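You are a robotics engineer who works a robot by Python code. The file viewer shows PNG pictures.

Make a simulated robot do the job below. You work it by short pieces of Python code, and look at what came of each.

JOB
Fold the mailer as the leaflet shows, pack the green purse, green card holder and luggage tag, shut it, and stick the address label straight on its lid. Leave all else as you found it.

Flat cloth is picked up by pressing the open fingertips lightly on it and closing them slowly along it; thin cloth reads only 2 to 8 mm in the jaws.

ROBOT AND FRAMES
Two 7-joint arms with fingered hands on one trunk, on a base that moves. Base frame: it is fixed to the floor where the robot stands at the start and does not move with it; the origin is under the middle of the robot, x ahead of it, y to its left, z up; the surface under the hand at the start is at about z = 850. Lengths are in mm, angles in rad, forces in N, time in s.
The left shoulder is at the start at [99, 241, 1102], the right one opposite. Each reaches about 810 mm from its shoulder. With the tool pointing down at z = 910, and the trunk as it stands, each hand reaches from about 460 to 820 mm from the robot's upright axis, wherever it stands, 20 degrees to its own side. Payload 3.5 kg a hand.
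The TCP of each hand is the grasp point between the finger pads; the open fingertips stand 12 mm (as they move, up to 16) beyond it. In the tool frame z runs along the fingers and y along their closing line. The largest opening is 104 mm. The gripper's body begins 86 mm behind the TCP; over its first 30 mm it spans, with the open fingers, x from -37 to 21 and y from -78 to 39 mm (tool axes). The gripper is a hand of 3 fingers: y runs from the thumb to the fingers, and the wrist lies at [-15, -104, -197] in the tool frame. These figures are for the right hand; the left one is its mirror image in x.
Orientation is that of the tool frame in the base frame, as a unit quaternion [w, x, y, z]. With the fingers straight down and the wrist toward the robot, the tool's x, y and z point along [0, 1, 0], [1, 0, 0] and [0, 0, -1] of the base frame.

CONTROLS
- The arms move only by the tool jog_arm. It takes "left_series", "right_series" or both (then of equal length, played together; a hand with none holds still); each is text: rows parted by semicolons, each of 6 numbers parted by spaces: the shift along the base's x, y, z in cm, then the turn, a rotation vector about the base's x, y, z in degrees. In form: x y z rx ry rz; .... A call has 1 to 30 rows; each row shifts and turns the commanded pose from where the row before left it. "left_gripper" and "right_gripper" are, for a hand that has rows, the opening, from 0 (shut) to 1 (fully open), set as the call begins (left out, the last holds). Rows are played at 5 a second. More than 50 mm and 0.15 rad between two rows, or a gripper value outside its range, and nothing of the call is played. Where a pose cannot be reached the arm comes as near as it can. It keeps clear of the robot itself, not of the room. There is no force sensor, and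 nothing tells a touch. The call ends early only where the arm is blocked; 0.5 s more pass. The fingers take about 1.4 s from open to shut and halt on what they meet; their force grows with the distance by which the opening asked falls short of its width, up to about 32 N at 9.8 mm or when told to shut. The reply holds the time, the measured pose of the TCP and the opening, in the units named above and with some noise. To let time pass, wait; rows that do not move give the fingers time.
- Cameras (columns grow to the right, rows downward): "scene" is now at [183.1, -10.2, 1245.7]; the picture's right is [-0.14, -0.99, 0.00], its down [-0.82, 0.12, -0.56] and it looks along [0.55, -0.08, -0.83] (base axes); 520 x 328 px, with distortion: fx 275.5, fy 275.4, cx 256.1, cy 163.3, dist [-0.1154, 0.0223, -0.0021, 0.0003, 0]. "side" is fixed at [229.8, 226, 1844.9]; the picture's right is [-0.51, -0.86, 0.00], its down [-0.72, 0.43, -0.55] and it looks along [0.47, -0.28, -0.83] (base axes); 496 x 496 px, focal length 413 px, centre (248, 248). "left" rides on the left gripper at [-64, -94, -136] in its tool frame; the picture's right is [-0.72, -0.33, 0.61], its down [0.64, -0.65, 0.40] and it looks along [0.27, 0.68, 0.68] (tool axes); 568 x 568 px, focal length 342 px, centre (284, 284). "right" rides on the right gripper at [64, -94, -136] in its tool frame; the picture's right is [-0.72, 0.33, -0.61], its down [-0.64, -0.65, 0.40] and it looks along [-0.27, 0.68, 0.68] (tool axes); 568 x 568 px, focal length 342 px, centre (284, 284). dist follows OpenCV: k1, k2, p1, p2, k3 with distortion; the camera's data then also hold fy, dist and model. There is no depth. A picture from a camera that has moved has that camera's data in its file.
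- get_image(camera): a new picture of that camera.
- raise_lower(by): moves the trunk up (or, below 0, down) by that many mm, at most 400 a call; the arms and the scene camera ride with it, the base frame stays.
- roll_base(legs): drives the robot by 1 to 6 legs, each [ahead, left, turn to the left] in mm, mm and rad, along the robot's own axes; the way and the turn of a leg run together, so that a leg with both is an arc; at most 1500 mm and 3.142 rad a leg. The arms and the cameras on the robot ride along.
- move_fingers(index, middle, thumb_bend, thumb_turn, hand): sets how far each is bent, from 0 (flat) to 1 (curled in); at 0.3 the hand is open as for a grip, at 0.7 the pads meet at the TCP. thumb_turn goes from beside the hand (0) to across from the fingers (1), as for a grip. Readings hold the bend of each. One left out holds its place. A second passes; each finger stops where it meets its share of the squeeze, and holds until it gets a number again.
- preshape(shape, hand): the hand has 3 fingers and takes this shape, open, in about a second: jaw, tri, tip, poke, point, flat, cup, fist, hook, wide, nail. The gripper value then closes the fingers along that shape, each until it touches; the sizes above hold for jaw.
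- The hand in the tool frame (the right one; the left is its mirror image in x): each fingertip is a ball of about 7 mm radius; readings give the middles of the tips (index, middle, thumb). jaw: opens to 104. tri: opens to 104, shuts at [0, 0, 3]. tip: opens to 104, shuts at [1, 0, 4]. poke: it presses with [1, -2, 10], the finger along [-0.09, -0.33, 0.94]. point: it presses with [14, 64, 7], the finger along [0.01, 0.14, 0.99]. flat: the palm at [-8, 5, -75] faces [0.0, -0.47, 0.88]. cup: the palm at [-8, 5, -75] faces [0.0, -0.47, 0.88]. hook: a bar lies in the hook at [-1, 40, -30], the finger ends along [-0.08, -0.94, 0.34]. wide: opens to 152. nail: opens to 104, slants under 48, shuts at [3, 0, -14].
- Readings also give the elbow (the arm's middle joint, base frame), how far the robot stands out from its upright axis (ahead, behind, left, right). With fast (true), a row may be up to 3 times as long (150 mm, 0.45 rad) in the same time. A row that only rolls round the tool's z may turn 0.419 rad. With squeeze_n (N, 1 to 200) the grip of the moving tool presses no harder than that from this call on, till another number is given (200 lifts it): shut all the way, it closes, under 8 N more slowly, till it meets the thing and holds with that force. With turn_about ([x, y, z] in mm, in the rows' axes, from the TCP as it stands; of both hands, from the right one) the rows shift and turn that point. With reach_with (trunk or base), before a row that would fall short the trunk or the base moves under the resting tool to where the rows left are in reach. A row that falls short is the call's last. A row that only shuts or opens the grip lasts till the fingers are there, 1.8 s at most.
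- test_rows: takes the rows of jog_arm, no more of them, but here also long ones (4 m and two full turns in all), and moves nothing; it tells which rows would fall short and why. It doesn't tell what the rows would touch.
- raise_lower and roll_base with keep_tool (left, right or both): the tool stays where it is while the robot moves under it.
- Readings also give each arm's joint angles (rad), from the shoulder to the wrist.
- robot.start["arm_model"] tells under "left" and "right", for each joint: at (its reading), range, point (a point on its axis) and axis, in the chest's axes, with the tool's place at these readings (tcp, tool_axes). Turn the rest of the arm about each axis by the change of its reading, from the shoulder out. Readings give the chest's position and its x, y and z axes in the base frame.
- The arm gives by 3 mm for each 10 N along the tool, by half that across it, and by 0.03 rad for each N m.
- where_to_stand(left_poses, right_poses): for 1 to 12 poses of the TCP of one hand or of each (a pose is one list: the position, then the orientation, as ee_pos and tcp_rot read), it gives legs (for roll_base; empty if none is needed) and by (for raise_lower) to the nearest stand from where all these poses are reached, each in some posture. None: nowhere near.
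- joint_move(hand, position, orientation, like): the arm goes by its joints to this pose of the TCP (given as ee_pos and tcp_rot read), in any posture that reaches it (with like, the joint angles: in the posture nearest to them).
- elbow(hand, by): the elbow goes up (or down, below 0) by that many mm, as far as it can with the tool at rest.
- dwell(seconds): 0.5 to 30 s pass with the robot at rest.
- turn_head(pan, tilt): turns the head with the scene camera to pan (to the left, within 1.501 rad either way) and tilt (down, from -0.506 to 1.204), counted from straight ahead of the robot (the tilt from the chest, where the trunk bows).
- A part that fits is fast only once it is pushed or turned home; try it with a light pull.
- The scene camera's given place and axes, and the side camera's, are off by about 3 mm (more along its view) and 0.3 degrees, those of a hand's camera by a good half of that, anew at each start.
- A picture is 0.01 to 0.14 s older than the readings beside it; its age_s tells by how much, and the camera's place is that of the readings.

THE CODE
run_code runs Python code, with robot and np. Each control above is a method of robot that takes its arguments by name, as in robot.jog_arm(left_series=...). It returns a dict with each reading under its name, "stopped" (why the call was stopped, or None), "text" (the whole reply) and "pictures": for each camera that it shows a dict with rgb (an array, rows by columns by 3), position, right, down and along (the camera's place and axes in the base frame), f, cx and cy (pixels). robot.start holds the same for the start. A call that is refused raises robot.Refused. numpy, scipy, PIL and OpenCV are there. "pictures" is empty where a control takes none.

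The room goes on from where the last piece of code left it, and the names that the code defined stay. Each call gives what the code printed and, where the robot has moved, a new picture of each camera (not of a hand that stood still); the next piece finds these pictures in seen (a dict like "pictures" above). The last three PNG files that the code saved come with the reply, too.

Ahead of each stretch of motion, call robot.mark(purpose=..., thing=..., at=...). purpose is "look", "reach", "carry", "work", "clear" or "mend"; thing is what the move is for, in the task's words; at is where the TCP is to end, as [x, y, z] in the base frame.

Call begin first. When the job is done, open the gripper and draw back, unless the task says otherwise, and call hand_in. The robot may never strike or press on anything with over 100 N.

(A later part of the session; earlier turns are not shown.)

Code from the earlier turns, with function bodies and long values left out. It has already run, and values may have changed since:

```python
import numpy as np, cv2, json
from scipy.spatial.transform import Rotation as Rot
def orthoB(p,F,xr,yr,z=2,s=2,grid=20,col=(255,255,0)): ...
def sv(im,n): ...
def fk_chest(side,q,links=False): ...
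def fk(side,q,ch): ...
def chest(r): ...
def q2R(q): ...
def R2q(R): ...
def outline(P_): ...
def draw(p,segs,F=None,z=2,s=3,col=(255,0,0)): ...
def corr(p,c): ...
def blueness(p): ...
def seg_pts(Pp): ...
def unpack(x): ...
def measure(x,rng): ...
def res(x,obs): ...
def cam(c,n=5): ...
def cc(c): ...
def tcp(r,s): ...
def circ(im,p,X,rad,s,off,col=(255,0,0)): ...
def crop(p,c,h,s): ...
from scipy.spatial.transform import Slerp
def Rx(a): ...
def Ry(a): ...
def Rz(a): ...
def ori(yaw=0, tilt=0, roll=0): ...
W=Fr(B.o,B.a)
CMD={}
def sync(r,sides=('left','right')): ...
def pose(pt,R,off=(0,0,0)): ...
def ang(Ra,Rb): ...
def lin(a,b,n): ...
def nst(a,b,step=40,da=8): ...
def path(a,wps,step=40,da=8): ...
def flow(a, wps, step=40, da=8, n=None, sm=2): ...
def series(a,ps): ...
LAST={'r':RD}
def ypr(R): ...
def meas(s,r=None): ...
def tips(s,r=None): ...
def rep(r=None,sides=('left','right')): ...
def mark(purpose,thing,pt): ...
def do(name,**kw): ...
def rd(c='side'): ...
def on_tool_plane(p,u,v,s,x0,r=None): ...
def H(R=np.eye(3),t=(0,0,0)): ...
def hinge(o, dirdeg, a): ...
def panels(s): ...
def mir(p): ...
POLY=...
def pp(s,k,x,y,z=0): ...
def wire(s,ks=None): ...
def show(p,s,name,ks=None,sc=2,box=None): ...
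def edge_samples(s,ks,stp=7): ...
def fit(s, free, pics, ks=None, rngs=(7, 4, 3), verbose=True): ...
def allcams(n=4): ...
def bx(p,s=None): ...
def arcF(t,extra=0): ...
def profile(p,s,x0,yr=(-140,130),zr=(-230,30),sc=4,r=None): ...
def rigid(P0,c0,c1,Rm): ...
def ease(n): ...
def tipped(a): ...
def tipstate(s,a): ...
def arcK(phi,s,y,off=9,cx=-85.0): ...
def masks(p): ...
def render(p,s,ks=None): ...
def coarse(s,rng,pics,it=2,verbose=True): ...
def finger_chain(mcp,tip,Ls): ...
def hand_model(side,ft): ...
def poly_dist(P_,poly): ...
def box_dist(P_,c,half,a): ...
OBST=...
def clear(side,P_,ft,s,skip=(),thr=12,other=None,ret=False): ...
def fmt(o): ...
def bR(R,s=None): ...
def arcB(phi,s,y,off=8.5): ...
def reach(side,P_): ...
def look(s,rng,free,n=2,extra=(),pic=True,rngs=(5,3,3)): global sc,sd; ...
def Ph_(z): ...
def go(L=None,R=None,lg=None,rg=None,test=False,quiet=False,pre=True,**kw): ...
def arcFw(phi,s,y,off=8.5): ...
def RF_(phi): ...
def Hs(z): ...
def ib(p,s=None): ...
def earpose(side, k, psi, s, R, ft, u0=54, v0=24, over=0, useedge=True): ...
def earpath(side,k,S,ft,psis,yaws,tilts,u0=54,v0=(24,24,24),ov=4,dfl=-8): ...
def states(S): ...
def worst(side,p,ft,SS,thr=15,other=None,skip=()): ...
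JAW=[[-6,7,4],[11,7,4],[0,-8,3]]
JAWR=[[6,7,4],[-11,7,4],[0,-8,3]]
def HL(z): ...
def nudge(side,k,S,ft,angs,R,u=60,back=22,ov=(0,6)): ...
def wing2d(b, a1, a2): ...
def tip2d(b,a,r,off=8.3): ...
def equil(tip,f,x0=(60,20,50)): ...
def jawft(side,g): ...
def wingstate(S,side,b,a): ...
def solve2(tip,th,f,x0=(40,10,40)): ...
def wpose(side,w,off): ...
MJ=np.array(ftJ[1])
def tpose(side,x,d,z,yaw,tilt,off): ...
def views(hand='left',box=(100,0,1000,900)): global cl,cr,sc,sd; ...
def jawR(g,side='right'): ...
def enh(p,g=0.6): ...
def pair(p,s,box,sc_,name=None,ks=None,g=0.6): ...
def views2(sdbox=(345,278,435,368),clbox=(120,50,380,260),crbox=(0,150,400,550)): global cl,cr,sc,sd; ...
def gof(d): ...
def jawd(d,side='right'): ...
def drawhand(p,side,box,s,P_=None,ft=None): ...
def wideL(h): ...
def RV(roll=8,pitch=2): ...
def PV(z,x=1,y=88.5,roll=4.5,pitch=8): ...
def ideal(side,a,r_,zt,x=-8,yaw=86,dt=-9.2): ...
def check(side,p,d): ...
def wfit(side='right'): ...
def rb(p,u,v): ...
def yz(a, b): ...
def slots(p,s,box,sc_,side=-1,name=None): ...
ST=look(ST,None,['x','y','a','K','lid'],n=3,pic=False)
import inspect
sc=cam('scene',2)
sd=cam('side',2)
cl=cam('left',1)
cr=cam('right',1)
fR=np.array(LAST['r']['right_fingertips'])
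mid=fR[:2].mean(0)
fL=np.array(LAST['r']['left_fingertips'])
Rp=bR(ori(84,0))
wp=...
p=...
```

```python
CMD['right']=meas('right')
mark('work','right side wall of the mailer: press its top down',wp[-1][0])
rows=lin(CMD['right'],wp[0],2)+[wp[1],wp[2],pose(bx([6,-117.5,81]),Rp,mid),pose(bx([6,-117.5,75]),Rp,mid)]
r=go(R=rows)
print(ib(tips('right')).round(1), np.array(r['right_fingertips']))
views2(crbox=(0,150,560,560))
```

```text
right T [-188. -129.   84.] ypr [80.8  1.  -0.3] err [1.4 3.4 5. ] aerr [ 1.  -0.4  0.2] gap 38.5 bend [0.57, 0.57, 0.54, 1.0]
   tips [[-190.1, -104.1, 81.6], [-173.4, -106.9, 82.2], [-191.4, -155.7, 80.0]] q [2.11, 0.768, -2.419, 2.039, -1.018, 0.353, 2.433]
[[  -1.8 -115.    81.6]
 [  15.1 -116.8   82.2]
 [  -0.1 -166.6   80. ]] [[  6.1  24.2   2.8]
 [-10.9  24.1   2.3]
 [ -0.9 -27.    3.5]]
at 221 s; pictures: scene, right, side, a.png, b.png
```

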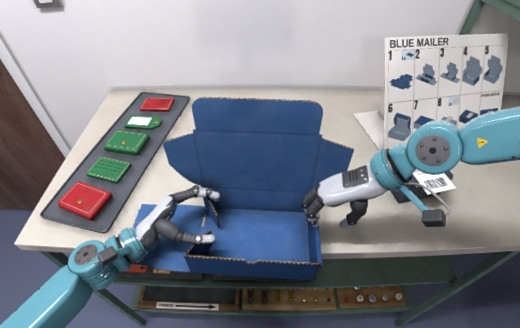

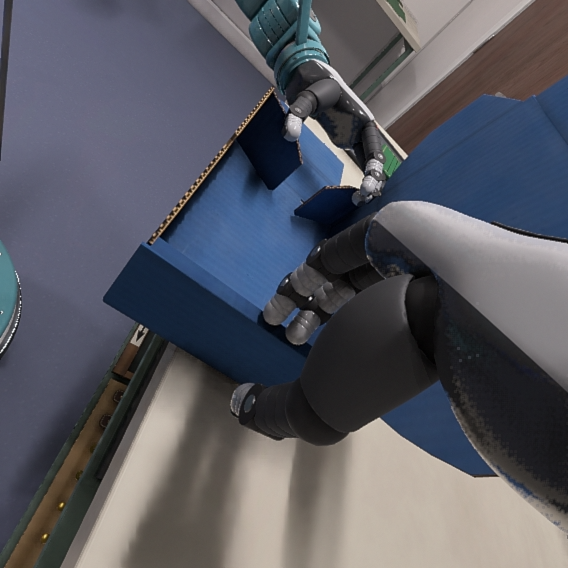

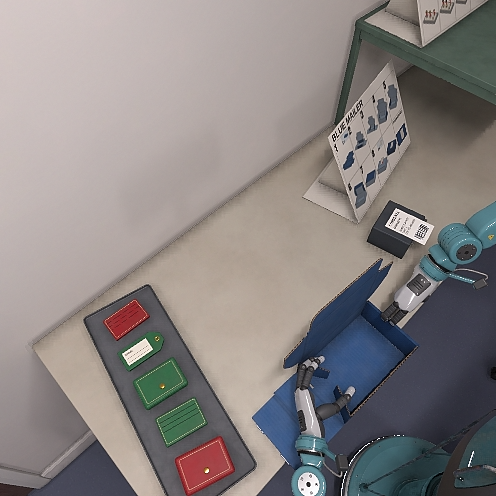

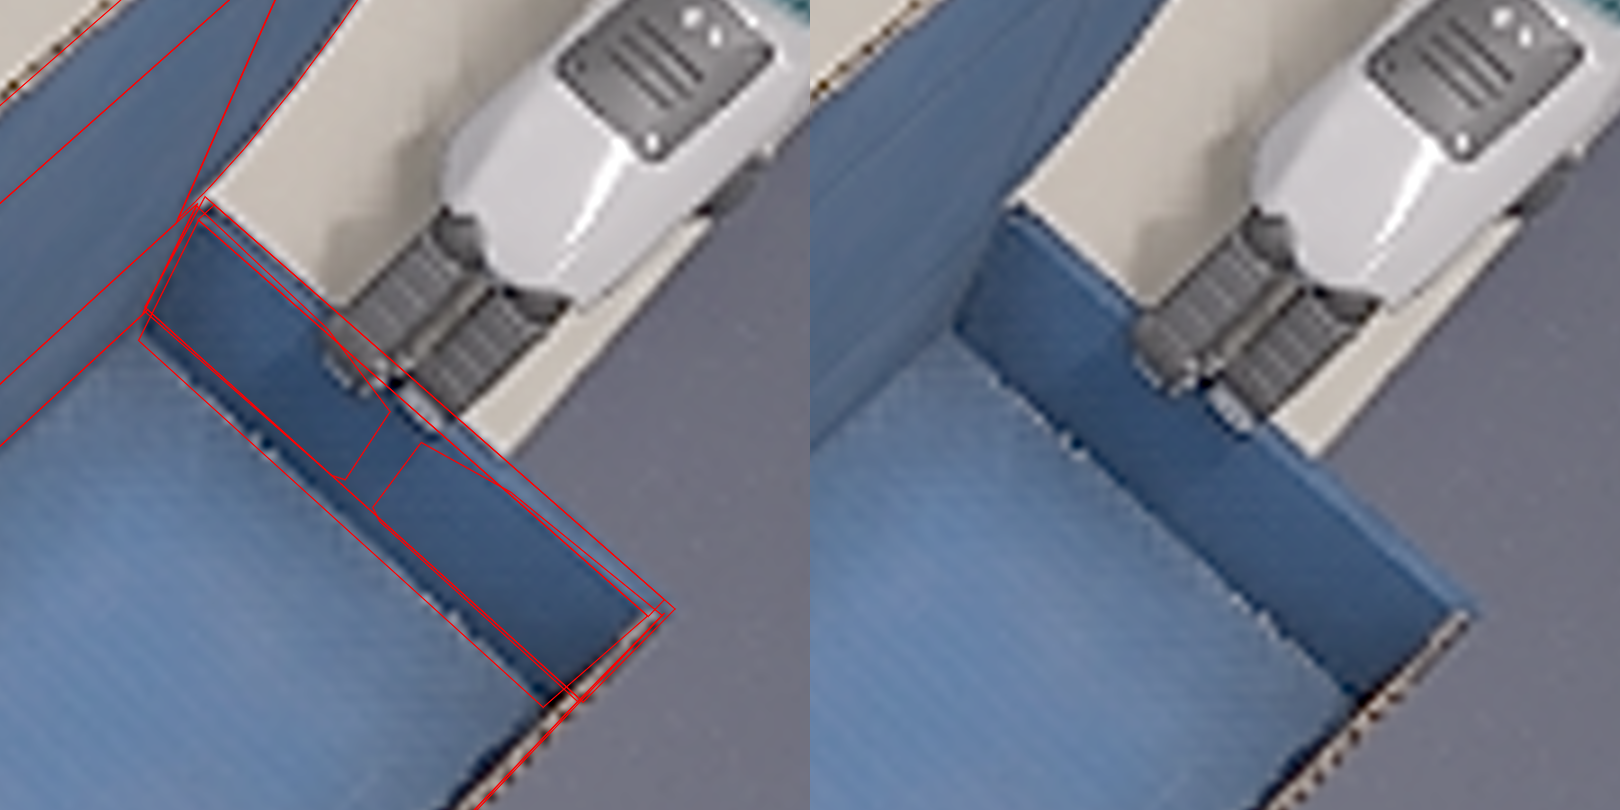

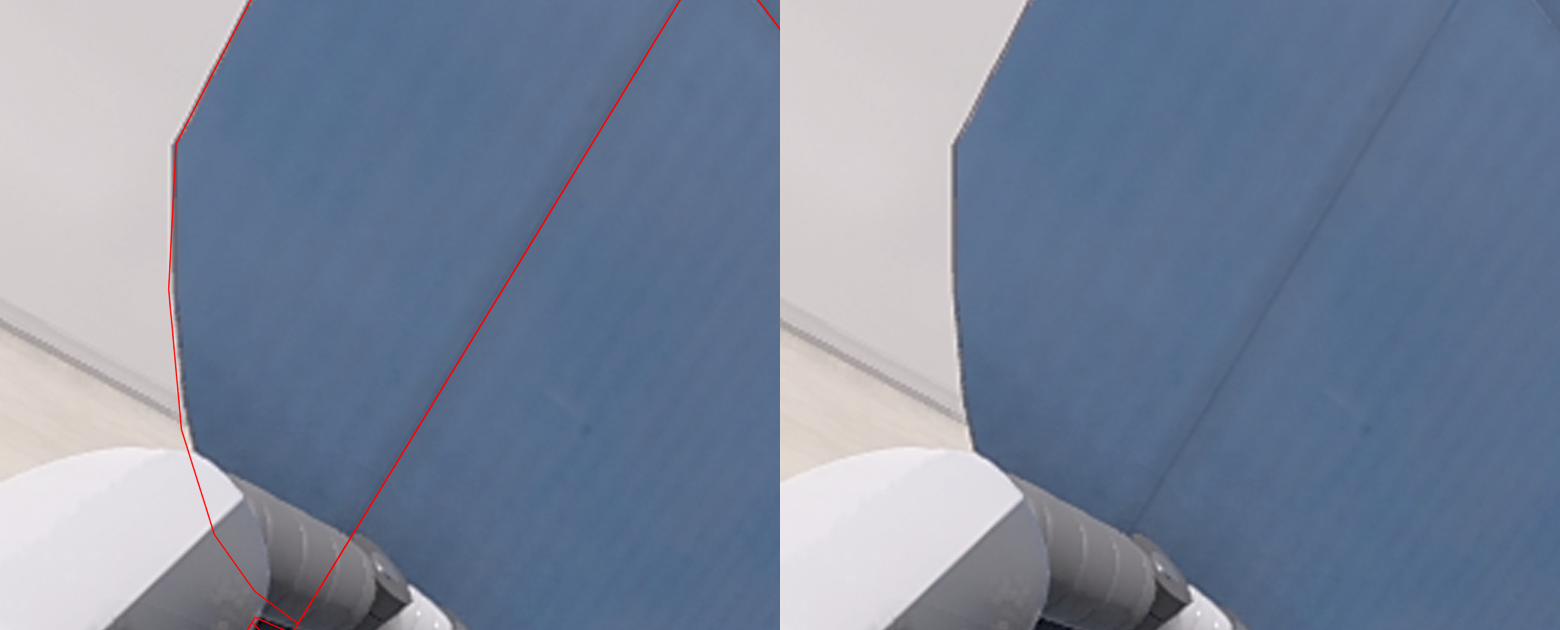

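```python
Rh=bR(ori(60,0)); HP=pose(bx([22,-25,4]),Rh)
mark('reach','mailer base: hold it down',HP[0])
a=CMD['right']
wps=[(a[0]+[0,0,22],a[1]),pose(bx([10,-100,112]),bR(ori(76,0))),pose(bx([18,-50,95]),bR(ori(66,0))),pose(bx([22,-27,55]),Rh),pose(bx([22,-25,22]),Rh)]
rows=[wps[0]]+flow(wps[0],wps[1:],step=32,da=7,sm=1)+[pose(bx([22,-25,13]),Rh),HP]
for p in rows: print(ib(p[0]).round(),fmt(clear('right',p,JAWR,ST,thr=12)), '|',fmt(clear('right',p,fR,ST,thr=8)))
# first leave the wall with the fingers as they are, then shut on the way
r=go(R=rows[:1],quiet=True)
r=go(R=rows[1:],rg=0)
print(ib(tips('right')).round(1))
```

```text
[   1. -143.  101.]  | 
[   7. -115.  106.]  | 
[ 12. -87. 105.]  | 
[ 16. -61.  95.]  | 
[ 19. -42.  76.]  | 
[ 21. -30.  51.]  | 
[ 22. -25.  22.] base/idxtip:8.8 base/midtip:8.8 base/thtip:9.3 table/idxtip:11.0 table/midtip:11.0 table/thtip:11.5 | 
[ 22. -25.  13.] base/idxtip:-0.2 base/midtip:-0.2 base/thtip:0.3 table/idxtip:2.0 table/midtip:2.0 table/thtip:2.5 base/middle:9.3 table/middle:11.5 | base/midtip:-0.2 base/thtip:-0.2 base/idxtip:-0.1 table/midtip:2.0 table/thtip:2.0 table/idxtip:2.1
[ 22. -25.   4.] base/thtip:-8.3 table/idxtip:-7.0 table/midtip:-7.0 base/idxtip:-6.8 base/midtip:-6.8 table/thtip:-6.5 base/middle:0.3 table/middle:2.5 base/index:4.2 table/index:6.4 base/thumb:8.3 table/thumb:10.5 | base/thtip:-7.8 table/midtip:-7.0 table/thtip:-7.0 base/idxtip:-6.9 table/idxtip:-6.9 base/midtip:-6.8 base/middle:1.7 base/index:3.9 table/middle:3.9 table/index:6.1
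right T [-159.9  -13.    14. ] ypr [56.4  0.2 -0.1] err [ 1.2  2.6 10. ] aerr [ 0.2 -0.2 -0.2] gap 0.0 bend [0.72, 0.73, 0.71, 1.0]
   tips [[-164.3, -9.9, 11.2], [-150.3, -21.1, 13.2], [-159.7, -16.6, 13.2]] q [0.531, 0.215, -0.649, 1.892, -2.555, 1.426, 2.971]
[[ 18.5 -19.4  11.2]
 [ 33.1 -29.8  13.2]
 [ 23.5 -26.   13.2]]
at 226 s; pictures: scene, right, side
```

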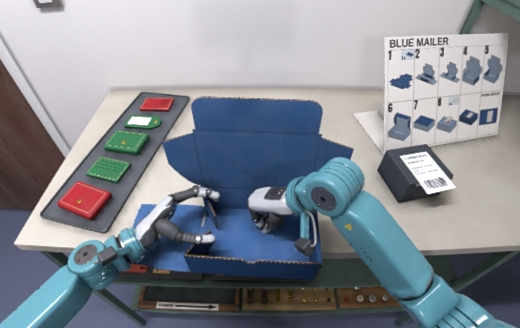

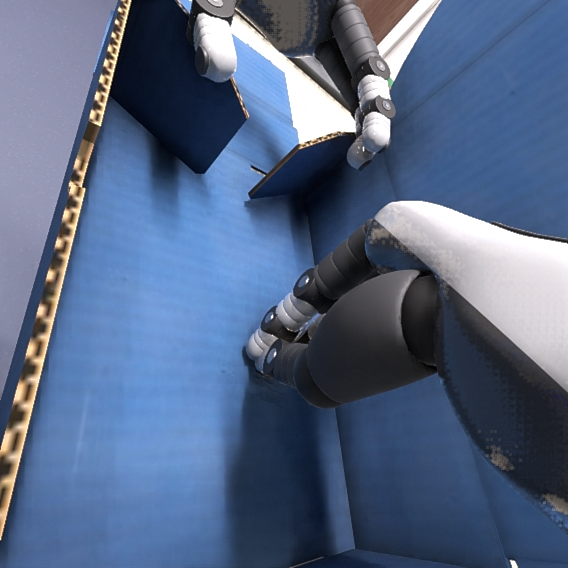

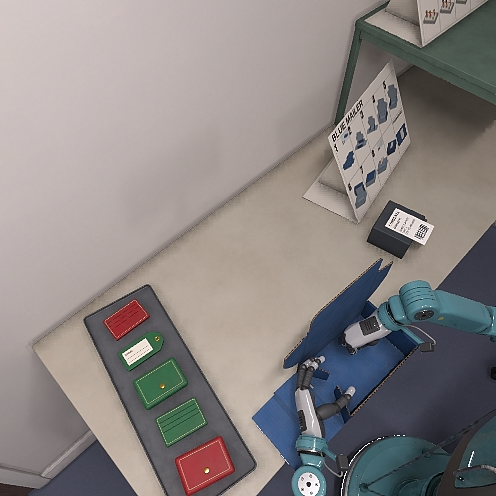

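```python
print(POLY['oL'],POLY['iL'])
S0=dict(ST); S1=look(ST,None,['x','y','a','K','lid'],extra=('left',),pic=False)
def gw(d): return (d-13.2)/152
MJL=np.array([11.2,30.8,4.0]); fj=jawd(62,'left')
for y in(121,200,250,270): print(y, ib([-211.3,bx([0,y,0])[1],0]).round(1))
SL=dict(ST,FL=90,KL=90)
a=meas('left')
wps=[(a[0]+[0,8,36],a[1])]
fin=[(-112,-185,20,57,56),(-100,-172,-34,57,58),(-76,-150,-44,55,66),(-60,-128,-38,55,66)]
fw=[wpose('left',w,MJL) for w in fin]
sl=Slerp([0,1],Rot.from_matrix([a[1],fw[0][1]]))
wps+=[(bx([-25,165,125]),sl(0.25).as_matrix()),(bx([-95,260,95]),sl(0.7).as_matrix())]+fw
rowsL=[wps[0]]+flow(wps[0],wps[1:],step=38,da=7.5,sm=1)
for i,p in enumerate(rowsL): print(i,ib(p[0]).round(),fmt(clear('left',p,fL if i<5 else fj,SL,thr=16)))
import copy
print(reach('left',rowsL))
for w in [(-60,-128,-24,55,66),(-60,-128,-14,55,66),(-60,-127,0,55,66),(-59,-126,13,55,66),(-55,-117,43,55,66)]:
    p=wpose('left',w,MJL); print(w,fmt(clear('left',p,fj,None,thr=16)))
```

```text
[(0, -77.8), (72, -77.8), (72, 77.8), (0, 77.8)] [(0, -74.3), (68, -71.5), (68, 71.5), (0, 74.3)]
403 medres 0.44 {'x': '-182.1+-0.1', 'y': '10.5+-0.1', 'a': '-3.4+-0.0', 'K': '89.1+-0.3', 'lid': '-1.7+-0.4'}
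121 [-36.7 118.9   0. ]
200 [-41.3 197.6   0. ]
250 [-44.2 247.4   0. ]
270 [-45.4 267.3   0. ]
0 [  3.  90. 108.] lL/middle:7.9 lid/middle:9.5 lid/midtip:9.9 lL/midtip:10.5
1 [ -7. 118. 115.] 
2 [-19. 146. 120.] 
3 [-31. 171. 121.] 
4 [-45. 192. 116.] 
5 [-60. 212. 110.] 
6 [-75. 232. 104.] 
7 [-89. 252.  94.] 
8 [-102.  271.   74.] 
9 [-114.  289.   45.] 
10 [-124.  304.   14.] 
11 [-126.  310.  -19.] 
12 [-118.  302.  -48.] 
13 [-100.  282.  -63.] 
14 [-78. 256. -65.] iL/middle:-3.6 table/middle:11.4 table/midtip:11.4 iL/midtip:13.6 iL/index:15.8
every row is in reach
(-60, -128, -24, 55, 66) table/midtip:9.1 table/middle:11.4
(-60, -128, -14, 55, 66) table/midtip:9.0 table/middle:11.7
(-60, -127, 0, 55, 66) table/midtip:9.0
(-59, -126, 13, 55, 66) table/midtip:12.9
(-55, -117, 43, 55, 66)
at 226 s; pictures: scene, side
```

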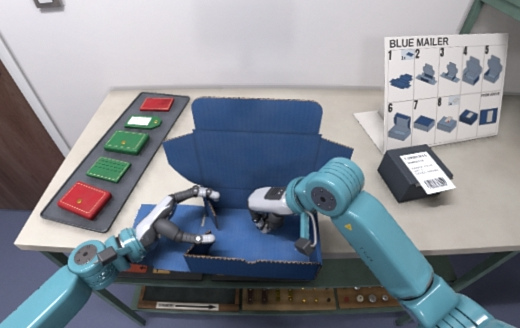

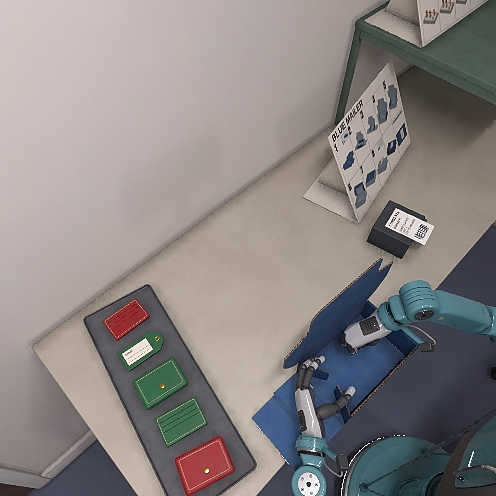

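```python
ST.update({k:S1[k] for k in('x','y','a')})
CMD['left']=(CMD['left'][0]+[0,0,2],CMD['left'][1])
fin=[(-115,-178,20,57,56),(-102,-164,-36,57,58),(-78,-138,-47,55,66),(-61,-117,-43,55,66)]
fw=[wpose('left',w,MJL) for w in fin]
w0=(a[0]+[-3,10,34],a[1])
wps=[w0,(bx([-25,165,125]),sl(0.25).as_matrix()),(bx([-95,255,95]),sl(0.7).as_matrix())]+fw
rowsL=[w0]+flow(w0,wps[1:],step=38,da=7.5,sm=1)
for i,p in enumerate(rowsL): 
    c=fmt(clear('left',p,fL if i<2 else fj,SL,thr=14))
    if c: print(i,ib(p[0]).round(),c)
mark('reach','left side wall of the mailer',rowsL[-1][0])
r=go(L=rowsL,lg=gw(62))
print(ib(tips('left')).round(1),r['left_fingertips'])
sc=cam('scene',2); sd=cam('side',2); cr=cam('right',1)
pair(sc,SL,(110,150,290,300),5,'a.png'); pair(sd,SL,(240,330,380,460),6,'b.png'); pair(cr,SL,(0,0,420,260),2,'c.png')
```

```text
0 [  1.  92. 106.] lL/middle:10.9 lid/middle:12.8 lid/midtip:12.9 lL/midtip:13.1
14 [-79. 245. -70.] iL/middle:0.8 table/middle:13.9 table/midtip:13.9
left T [-246.4  258.9  -71.1] ypr [-58.   66.4   0. ] err [ 0.8 -0.7 -1.6] aerr [-0.3 -0.2  0.3] gap 48.3 bend [0.52, 0.51, 0.52, 1.0]
   tips [[-243.3, 241.9, -44.2], [-228.6, 250.9, -43.6], [-251.4, 266.8, -102.3]] q [-0.024, 0.344, 0.227, 1.035, 2.269, -1.592, -2.142]
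[[ -74.6  227.4  -44.2]
 [ -60.5  237.2  -43.6]
 [ -84.2  251.8 -102.3]] [[-6.4, 31.1, 3.9], [10.8, 31.7, 3.8], [-0.1, -32.4, 3.9]]
at 231 s; pictures: scene, left, side, a.png, b.png, c.png
```

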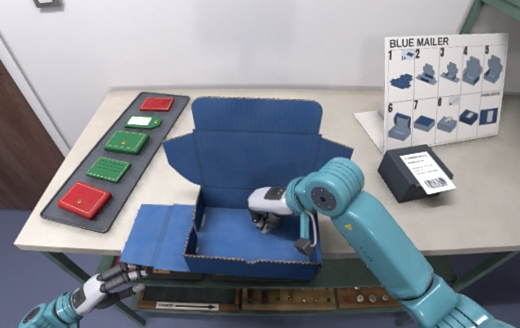

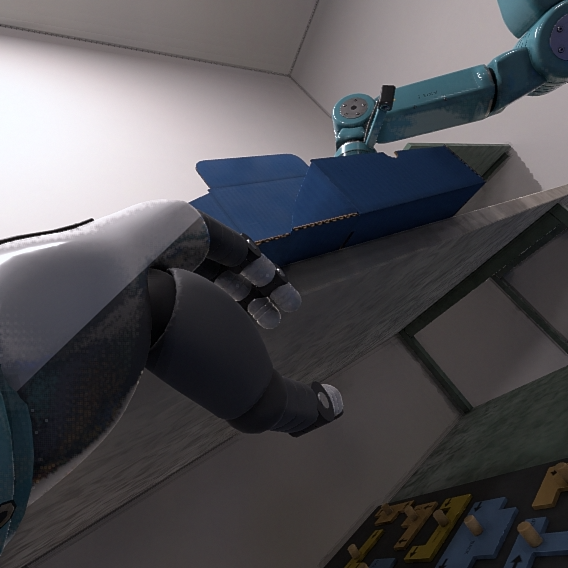

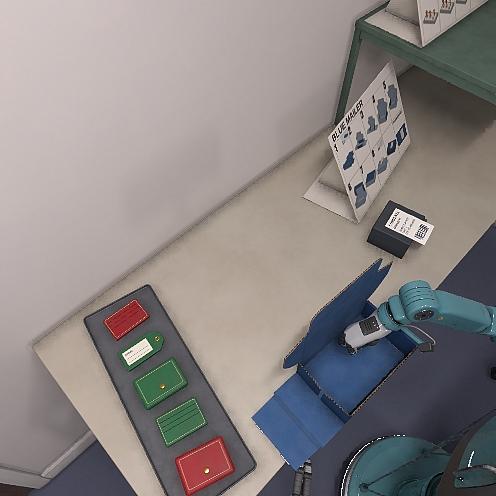

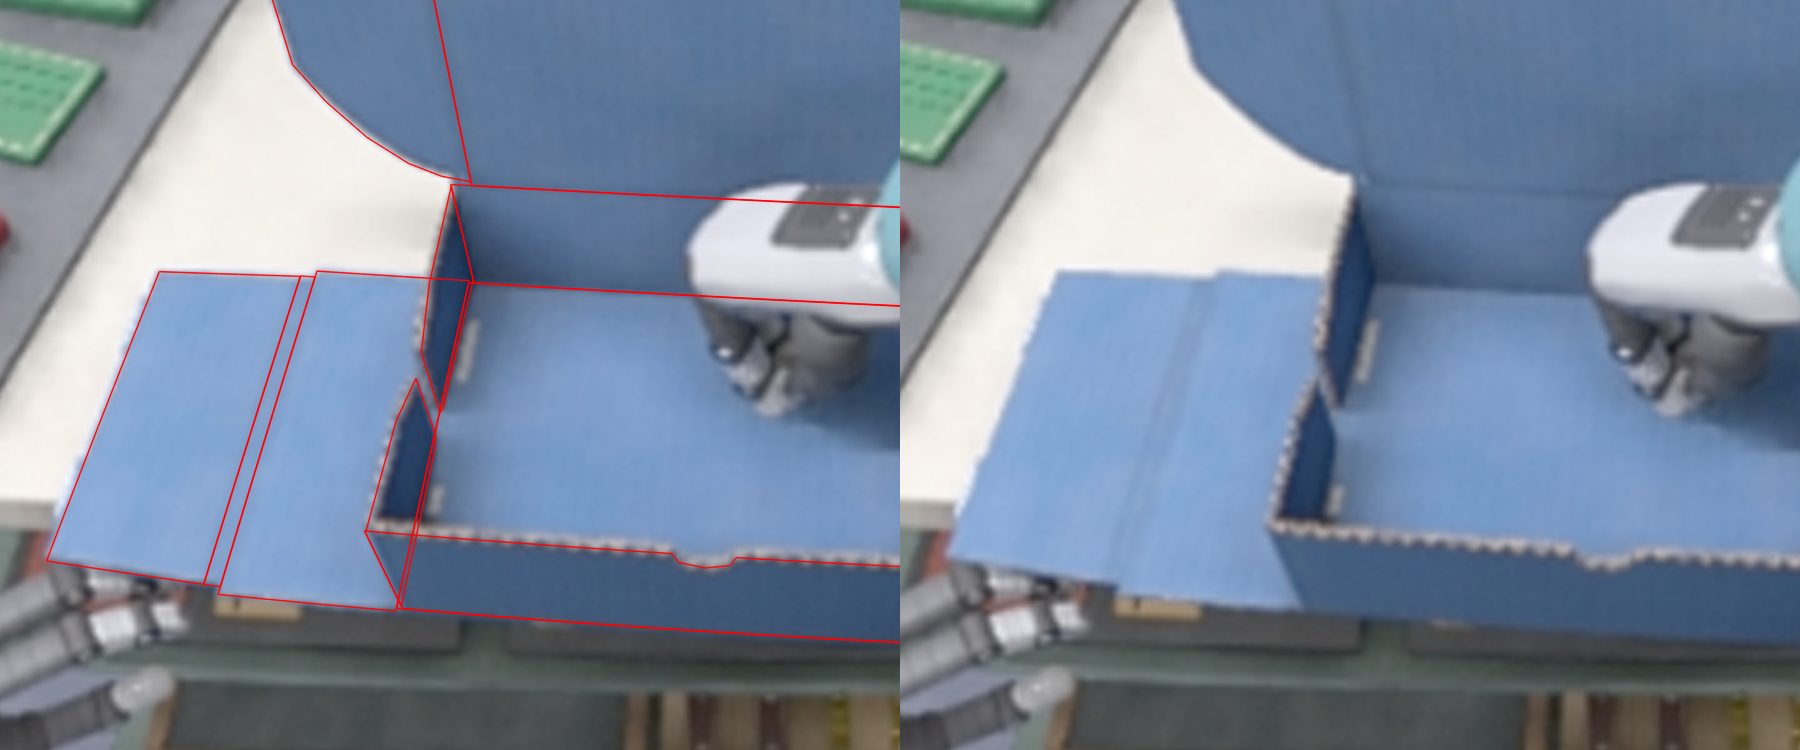

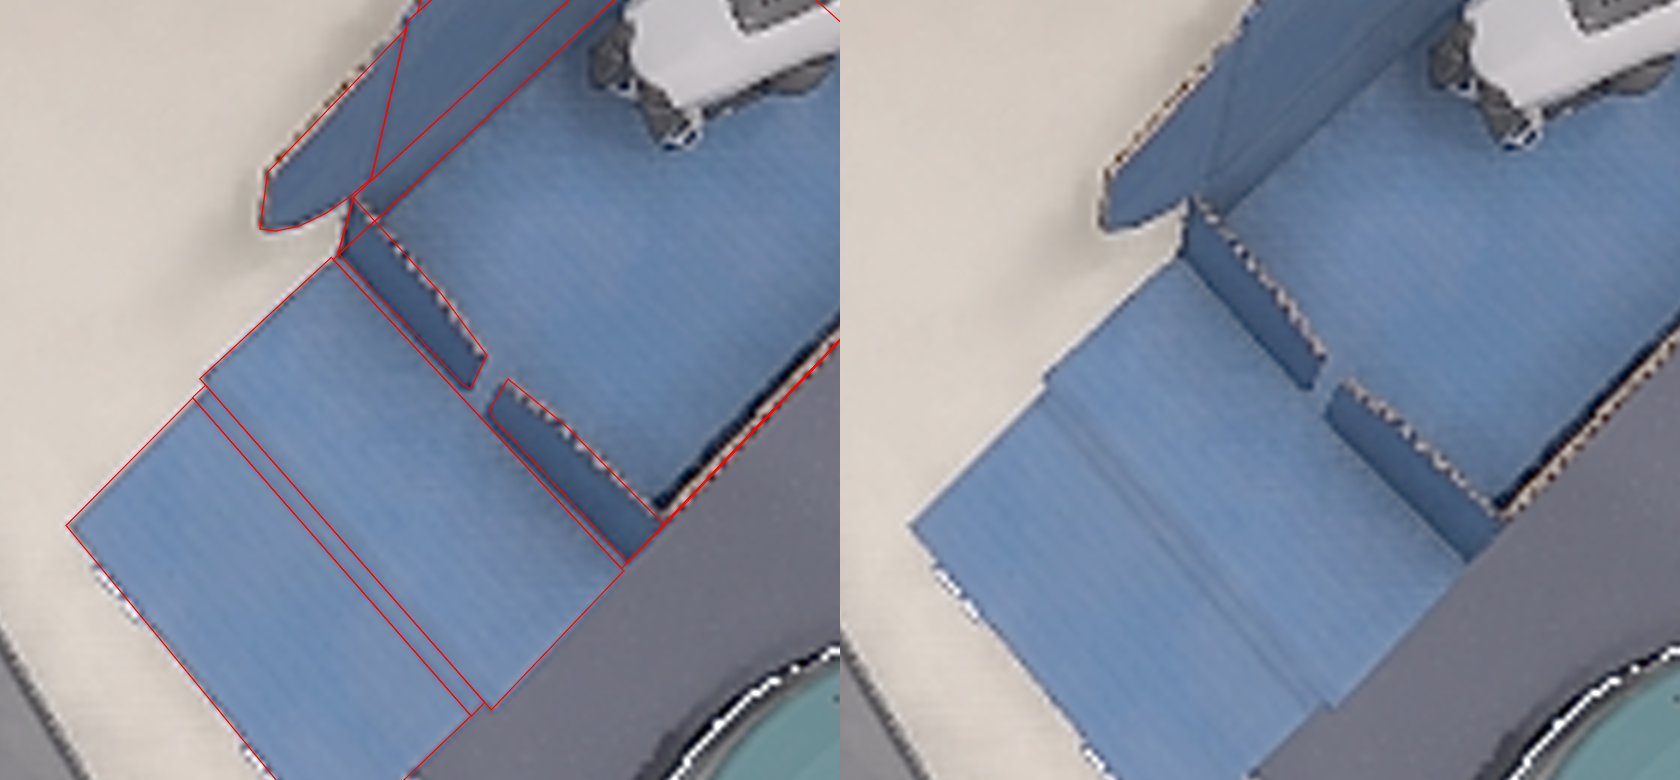

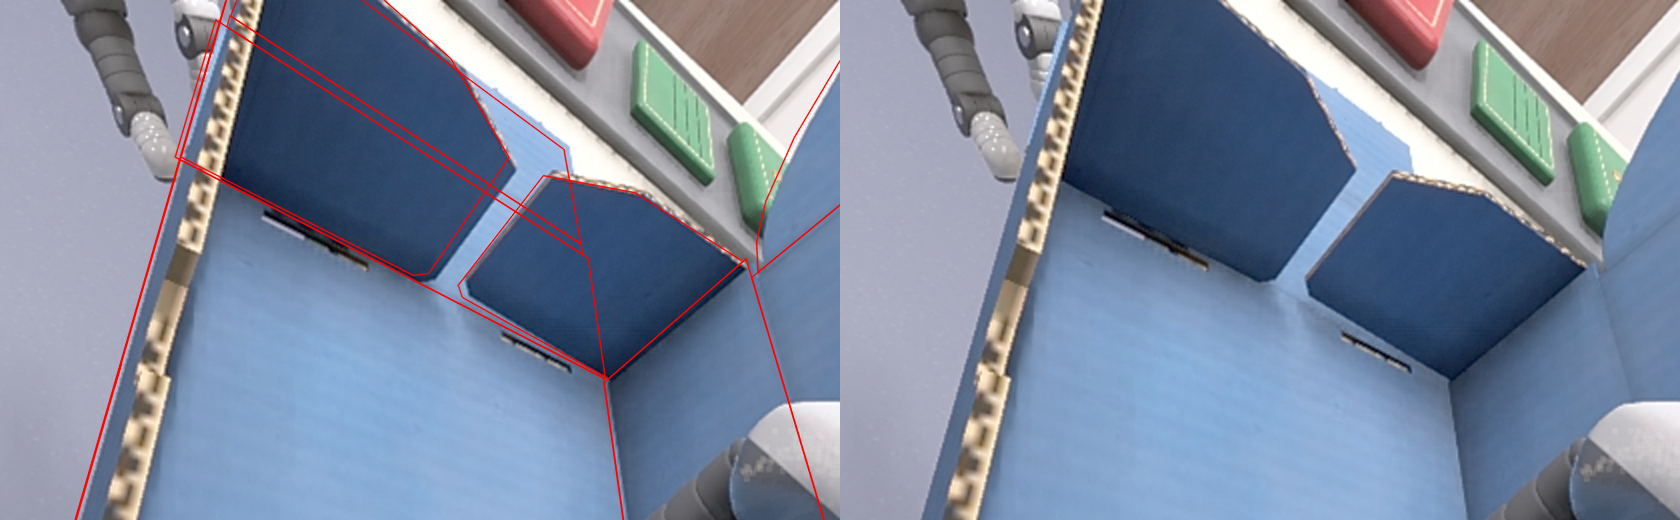

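```python
def gw(d): return (d-15)/152
ST.update(FL=89,KL=88,F=90.5)
arc=[(-61,-117,-16,55,66),(-59,-115,13,55,66),(-53,-107,42,56,66),(-46,-93,69,59,66),(-38,-72,91,63,66),(-26,-48,104,68,66)]
rows=[wpose('left',w,MJL) for w in arc]
for w,p in zip(arc,rows):
    b=max(0,np.degrees(np.arctan2(w[2],-w[1])+np.arcsin(9/np.hypot(w[1],w[2]))))
    print(w,round(b),ib(p[0]+fj[2]@p[1].T).round(),fmt(clear('left',p,fj,wingstate(ST,'left',b,0),thr=14,other=(meas('right'),JAWR))))
mark('work','left side wall of the mailer: fold it up',rows[-1][0])
r=go(L=rows)
sc=cam('scene',2); sd=cam('side',2); cr=cam('right',1); cl=cam('left',1)
S2=wingstate(ST,'left',68,4)
pair(sc,S2,(110,150,290,300),5,'a.png'); pair(sd,S2,(240,330,380,460),6,'b.png'); pair(cr,S2,(0,0,420,260),2,'c.png')
```

```text
(-61, -117, -16, 55, 66) 0 [-85. 253. -73.] iL/middle:-8.4 iL/midtip:-8.4 iL/index:1.8 iL/idxtip:1.8 table/midtip:11.1 table/middle:13.6
(-59, -115, 13, 55, 66) 11 [-83. 251. -44.] iL/midtip:-6.0 iL/idxtip:-3.4 iL/middle:-2.8 iL/index:-1.6 table/midtip:13.8
(-53, -107, 42, 56, 66) 26 [-77. 243. -15.] iL/index:-7.1 iL/idxtip:-7.1 iL/middle:-5.3 iL/midtip:-5.3
(-46, -93, 69, 59, 66) 41 [-69. 230.  12.] iL/middle:-8.4 iL/midtip:-8.3 iL/index:-7.8 iL/idxtip:-7.8
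(-38, -72, 91, 63, 66) 56 [-60. 211.  34.] iL/idxtip:-4.8 iL/index:-4.7 iL/middle:-4.1 iL/midtip:-4.1
(-26, -48, 104, 68, 66) 70 [-46. 189.  47.] iL/idxtip:-4.6 iL/index:-0.7 iL/middle:0.0 iL/midtip:0.0
left T [-214.7  193.1   75.4] ypr [-71.1  66.2   0.2] err [-0.7  0.5 -2.1] aerr [-0.2 -0.2  0.3] gap 48.9 bend [0.51, 0.51, 0.52, 1.0]
   tips [[-215.5, 174.9, 102.9], [-199.3, 181.2, 102.9], [-217.8, 202.0, 44.2]] q [-0.033, 0.422, 0.138, 1.663, 2.246, -1.339, -1.639]
at 233 s; pictures: scene, left, side, a.png, b.png, c.png
```

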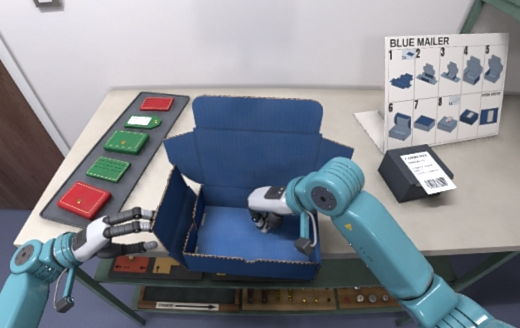

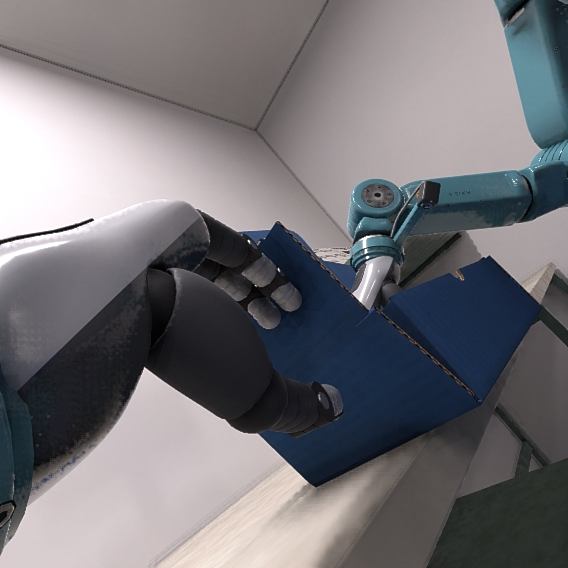

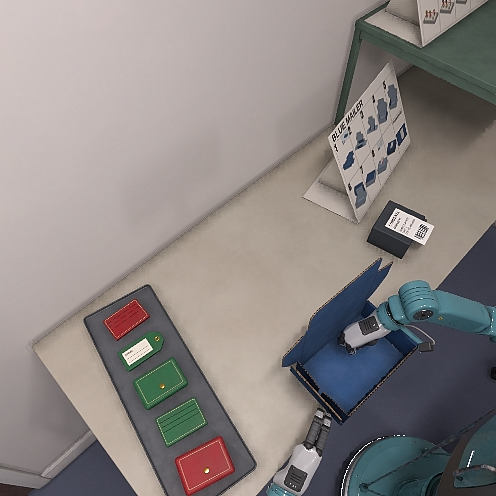

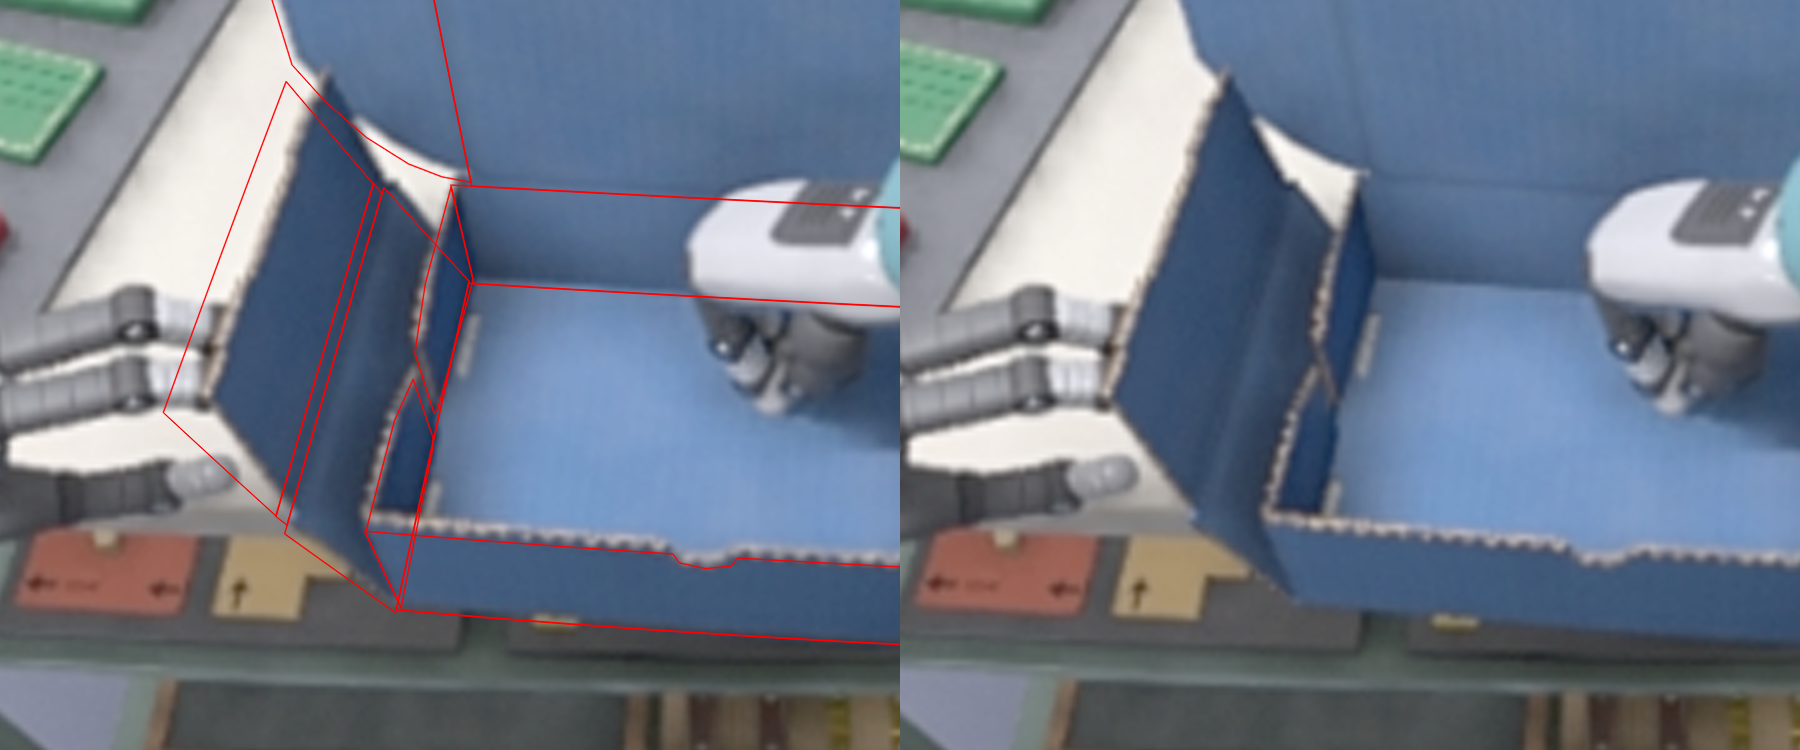

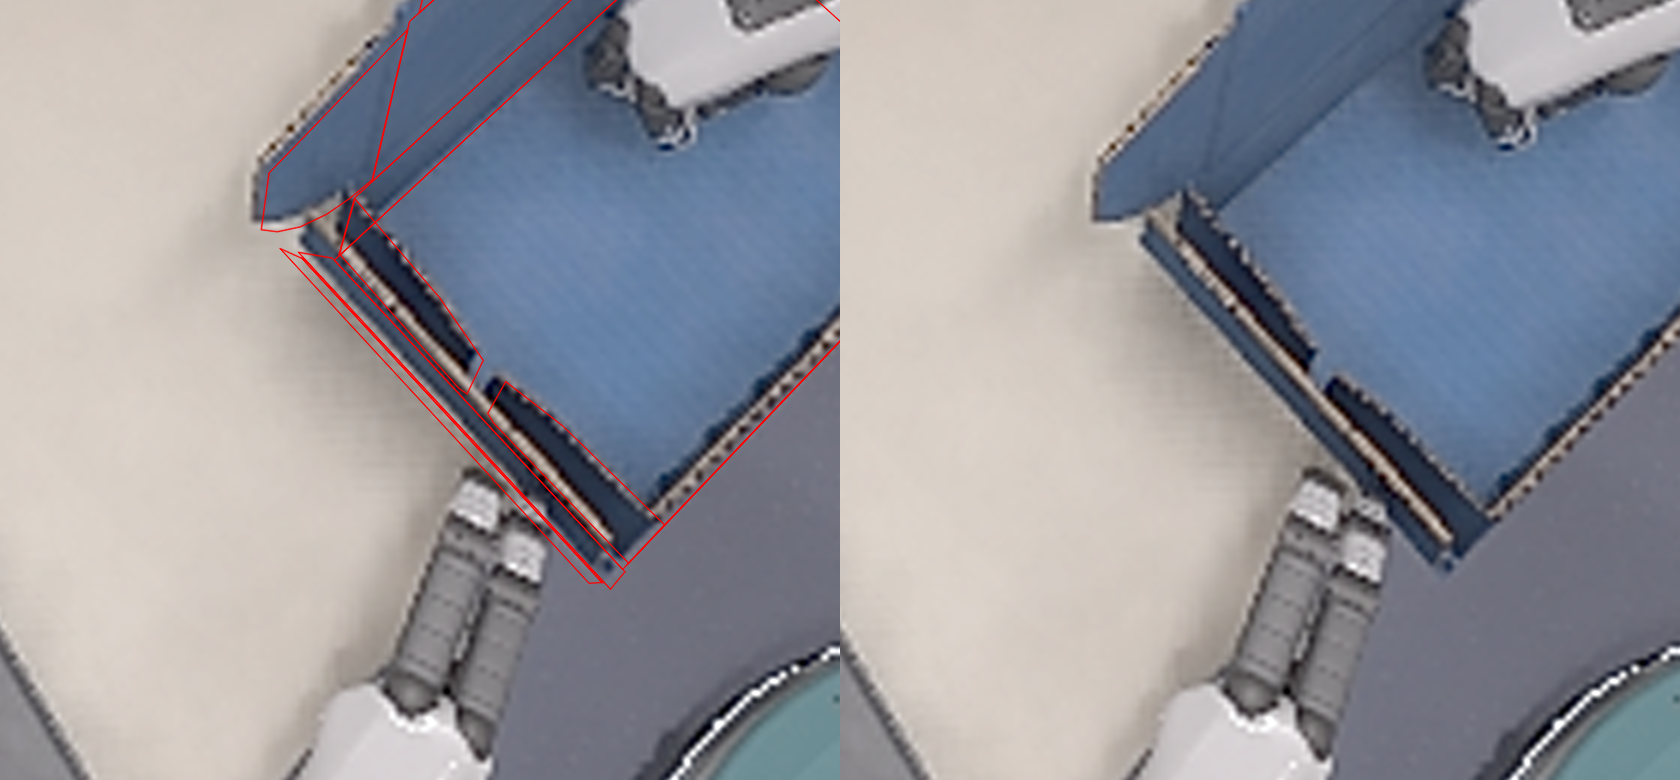

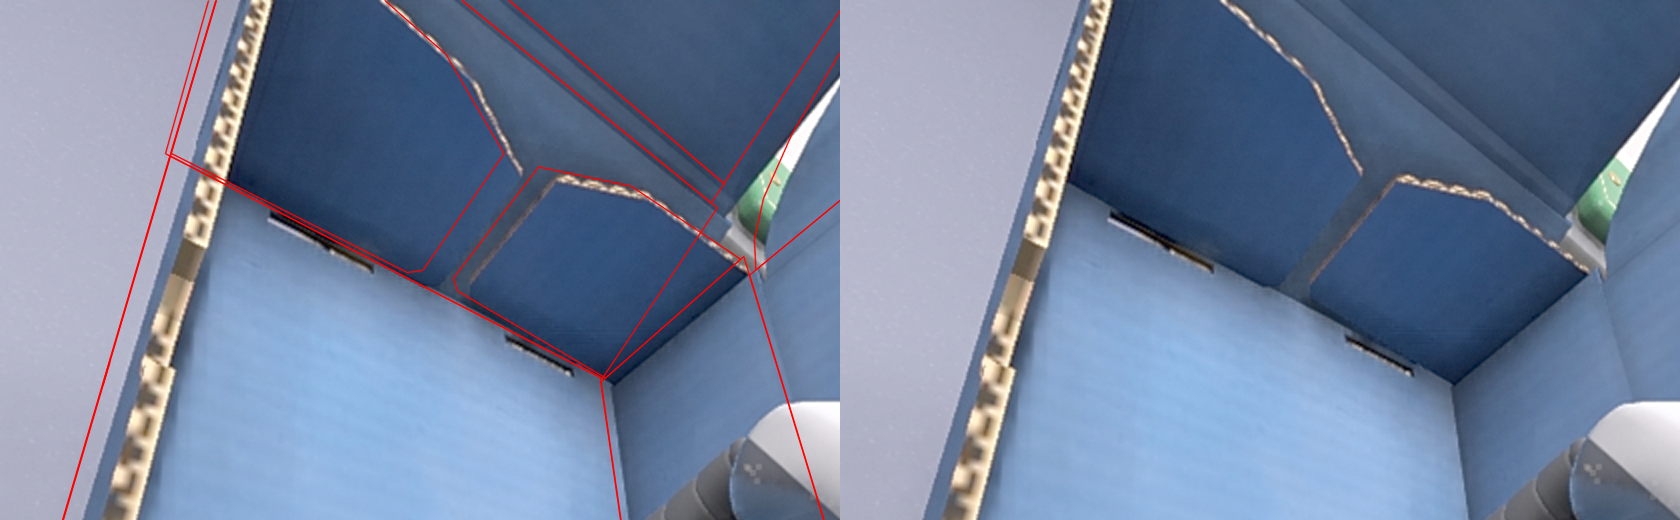

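```python
S2=wingstate(ST,'left',72,10)
S3=fit(S2,['x','y','a','K','lid','F','oL'],[sc,sd,cl],ks=['base','F','K','lid','tuck','lL','lR','oL','oR'],rngs=(4,3,3))
ST.update({k:S3[k] for k in('x','y','a')})
print(ib(tips('left')).round(1)); wfit('left')
d=76; fj=jawd(d,'left'); fm=fj[:2].mean(0)
A1=[tpose('left',*w,fm) for w in [(-18,-40,116,73,65),(-6,-22,121,76,65),(3,-3,123,77,65)]]
A2=[tpose('left',*w,fj[2]) for w in [(-12,-15,56,79,62),(-11,-11,57,80,56),(-10,-10,56,81,49),(-9.5,-9.8,55,82.5,42),(-9,-9.6,54.5,84,35),(-8,-9.6,54,85,28)]]
for p in A1+A2: check('left',p,d)
print(reach('left',A1+A2))
for a_,r_,zt,dt in [(100,47,53,-9.5),(112,46,52,-9),(124,45,51,-8),(134,44,50,-7),(146,43,48,-8.5),(155,42,46,-7.5),(163,40,44,-6.5)]:
    p,dd,tl=ideal('left',a_,r_,zt,dt=dt); print(a_,round(dd),round(tl),reach('left',A1+A2+[p]))
```

```text
256 medres 0.49 {'x': '-181.5+-0.2', 'y': '12.5+-0.3', 'a': '-4.5+-0.1', 'K': '88.3+-0.6', 'lid': '-0.9+-0.8', 'F': '88.3+-0.4', 'oL': '72.0+-0.6'}
[[-46.6 159.3 102.9]
 [-31.  166.8 102.9]
 [-51.1 186.1  44.2]]
wing 39.8 [72.7 49.4]
  tips [-37. 116.] [-70.  47.] b,a,r 39 [76. 65.] sL/thtip:5.5
  tips [-20. 121.] [-53.  52.] b,a,r 51 [72. 62.] sL/thtip:0.3 goods/wrist:9.8
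  tips [ -1. 123.] [-34.  54.] b,a,r 65 [63. 56.] goods/wrist:2.1 sL/thtip:4.4
  tips [ 22. 123.] [-15.  56.] b,a,r 83 [48. 51.] sL/thtip:9.6
  tips [ 32. 120.] [-11.  57.] b,a,r 88 [51. 51.] sL/thtip:9.5
  tips [ 41. 113.] [-10.  56.] b,a,r 89 [60. 51.] sL/thtip:10.6
  tips [ 47. 105.] [-10.  55.] b,a,r 89 [70. 51.] sL/thtip:11.5
  tips [53. 98.] [-10.  55.] b,a,r 89 [79. 53.] sL/thtip:11.7
  tips [58. 89.] [-10.  54.] b,a,r 89 [88. 55.] sL/thtip:11.3
every row is in reach
100 67 22 every row is in reach
112 63 14 every row is in reach
124 57 7 every row is in reach
134 51 2 every row is in reach
146 46 -5 every row is in reach
155 40 -8 every row is in reach
163 34 -10 every row is in reach
at 233 s; pictures: scene, side
```

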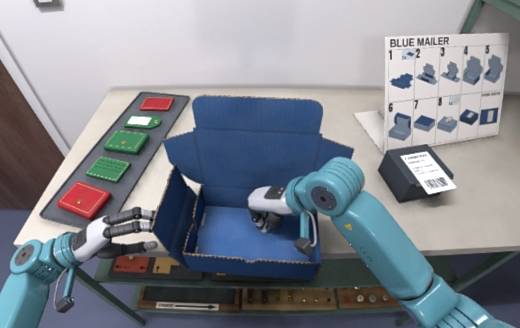

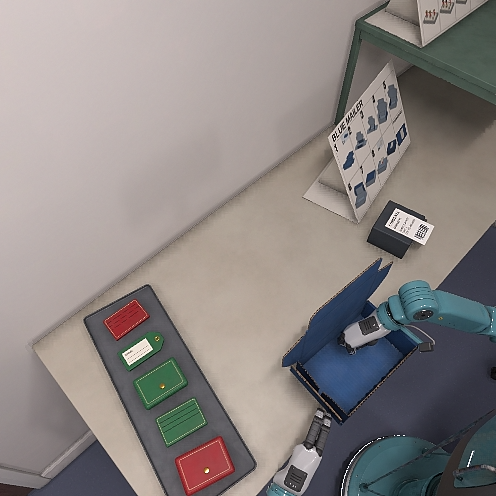

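```python
A1=[tpose('left',*w,fm) for w in [(-24,-34,115,70,60),(-12,-12,121,73,56),(-3,12,122,76,55)]]
A2=[tpose('left',*w,fj[2]) for w in [(-12,-14,57,79,53),(-10,-10.5,56,81,47),(-9.5,-10,55,82.5,41),(-9,-9.8,54.5,84,35),(-8,-9.8,54,85,28)]]
for p in A1+A2:
    check('left',p,d); print('    wrist',(p[0]+p[1]@[15,-104,-197]).round(),fmt(clear('left',p,fj,None,thr=30,other=(meas('right'),JAWR))))
print('now wrist',(meas('left')[0]+meas('left')[1]@[15,-104,-197]).round(), W.l(np.array(LAST['r']['left_elbow'])).round())
```

```text
tips [-31. 115.] [-69.  49.] b,a,r 41 [79. 64.] sL/thtip:5.8
    wrist [-247.  408.   93.] 
  tips [ -9. 121.] [-52.  58.] b,a,r 54 [75. 63.] sL/thtip:1.5
    wrist [-224.  389.  116.] 
  tips [ 14. 122.] [-30.  60.] b,a,r 70 [66. 58.] sL/thtip:2.4
    wrist [-204.  366.  121.] 
  tips [ 33. 117.] [-14.  57.] b,a,r 85 [58. 52.] sL/thtip:9.0
    wrist [-190.  348.  125.] 
  tips [ 42. 111.] [-10.  56.] b,a,r 88 [63. 51.] sL/thtip:10.5
    wrist [-181.  336.  145.] 
  tips [ 48. 104.] [-10.  55.] b,a,r 89 [71. 52.] sL/thtip:11.5
    wrist [-175.  325.  163.] 
  tips [53. 98.] [-10.  55.] b,a,r 89 [79. 53.] sL/thtip:11.6
    wrist [-169.  313.  181.] 
  tips [58. 89.] [-10.  54.] b,a,r 89 [89. 55.] sL/thtip:11.3
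    wrist [-165.  296.  200.] 
now wrist [-273.  408.   60.] [-550.  370.   89.]
at 233 s; pictures: none, as the robot has not moved
```

```python
mark('work','left side wall of the mailer: fold the inner wall over',A2[-1][0])
r=go(L=A1+A2,lg=gw(76))
b,a_=wfit('left'); S2=wingstate(ST,'left',b,a_)
print(ib(tips('left')).round(1))
sc=cam('scene',2); sd=cam('side',2); cr=cam('right',1); cl=cam('left',1)
pair(sc,S2,(130,160,290,300),5,'a.png'); pair(cl,S2,(100,150,560,560),2,'b.png'); pair(cr,S2,(0,0,420,260),2,'c.png')
```

```text
left T [-180.7  111.5   72.6] ypr [-89.5  28.3   0.2] err [-2.1  0.3 -2.4] aerr [-0.3 -0.2 -0. ] gap 61.4 bend [0.46, 0.46, 0.47, 1.0]
   tips [[-186.3, 76.2, 86.6], [-169.8, 76.5, 86.7], [-180.6, 142.7, 51.5]] q [0.499, 0.604, -0.412, 1.791, 1.712, -1.278, -1.079]
wing 89.8 [90.  51.6]
[[ -9.8  63.2  86.6]
 [  6.6  64.7  86.7]
 [ -9.4 129.9  51.5]]
at 235 s; pictures: scene, left, side, a.png, b.png, c.png
```

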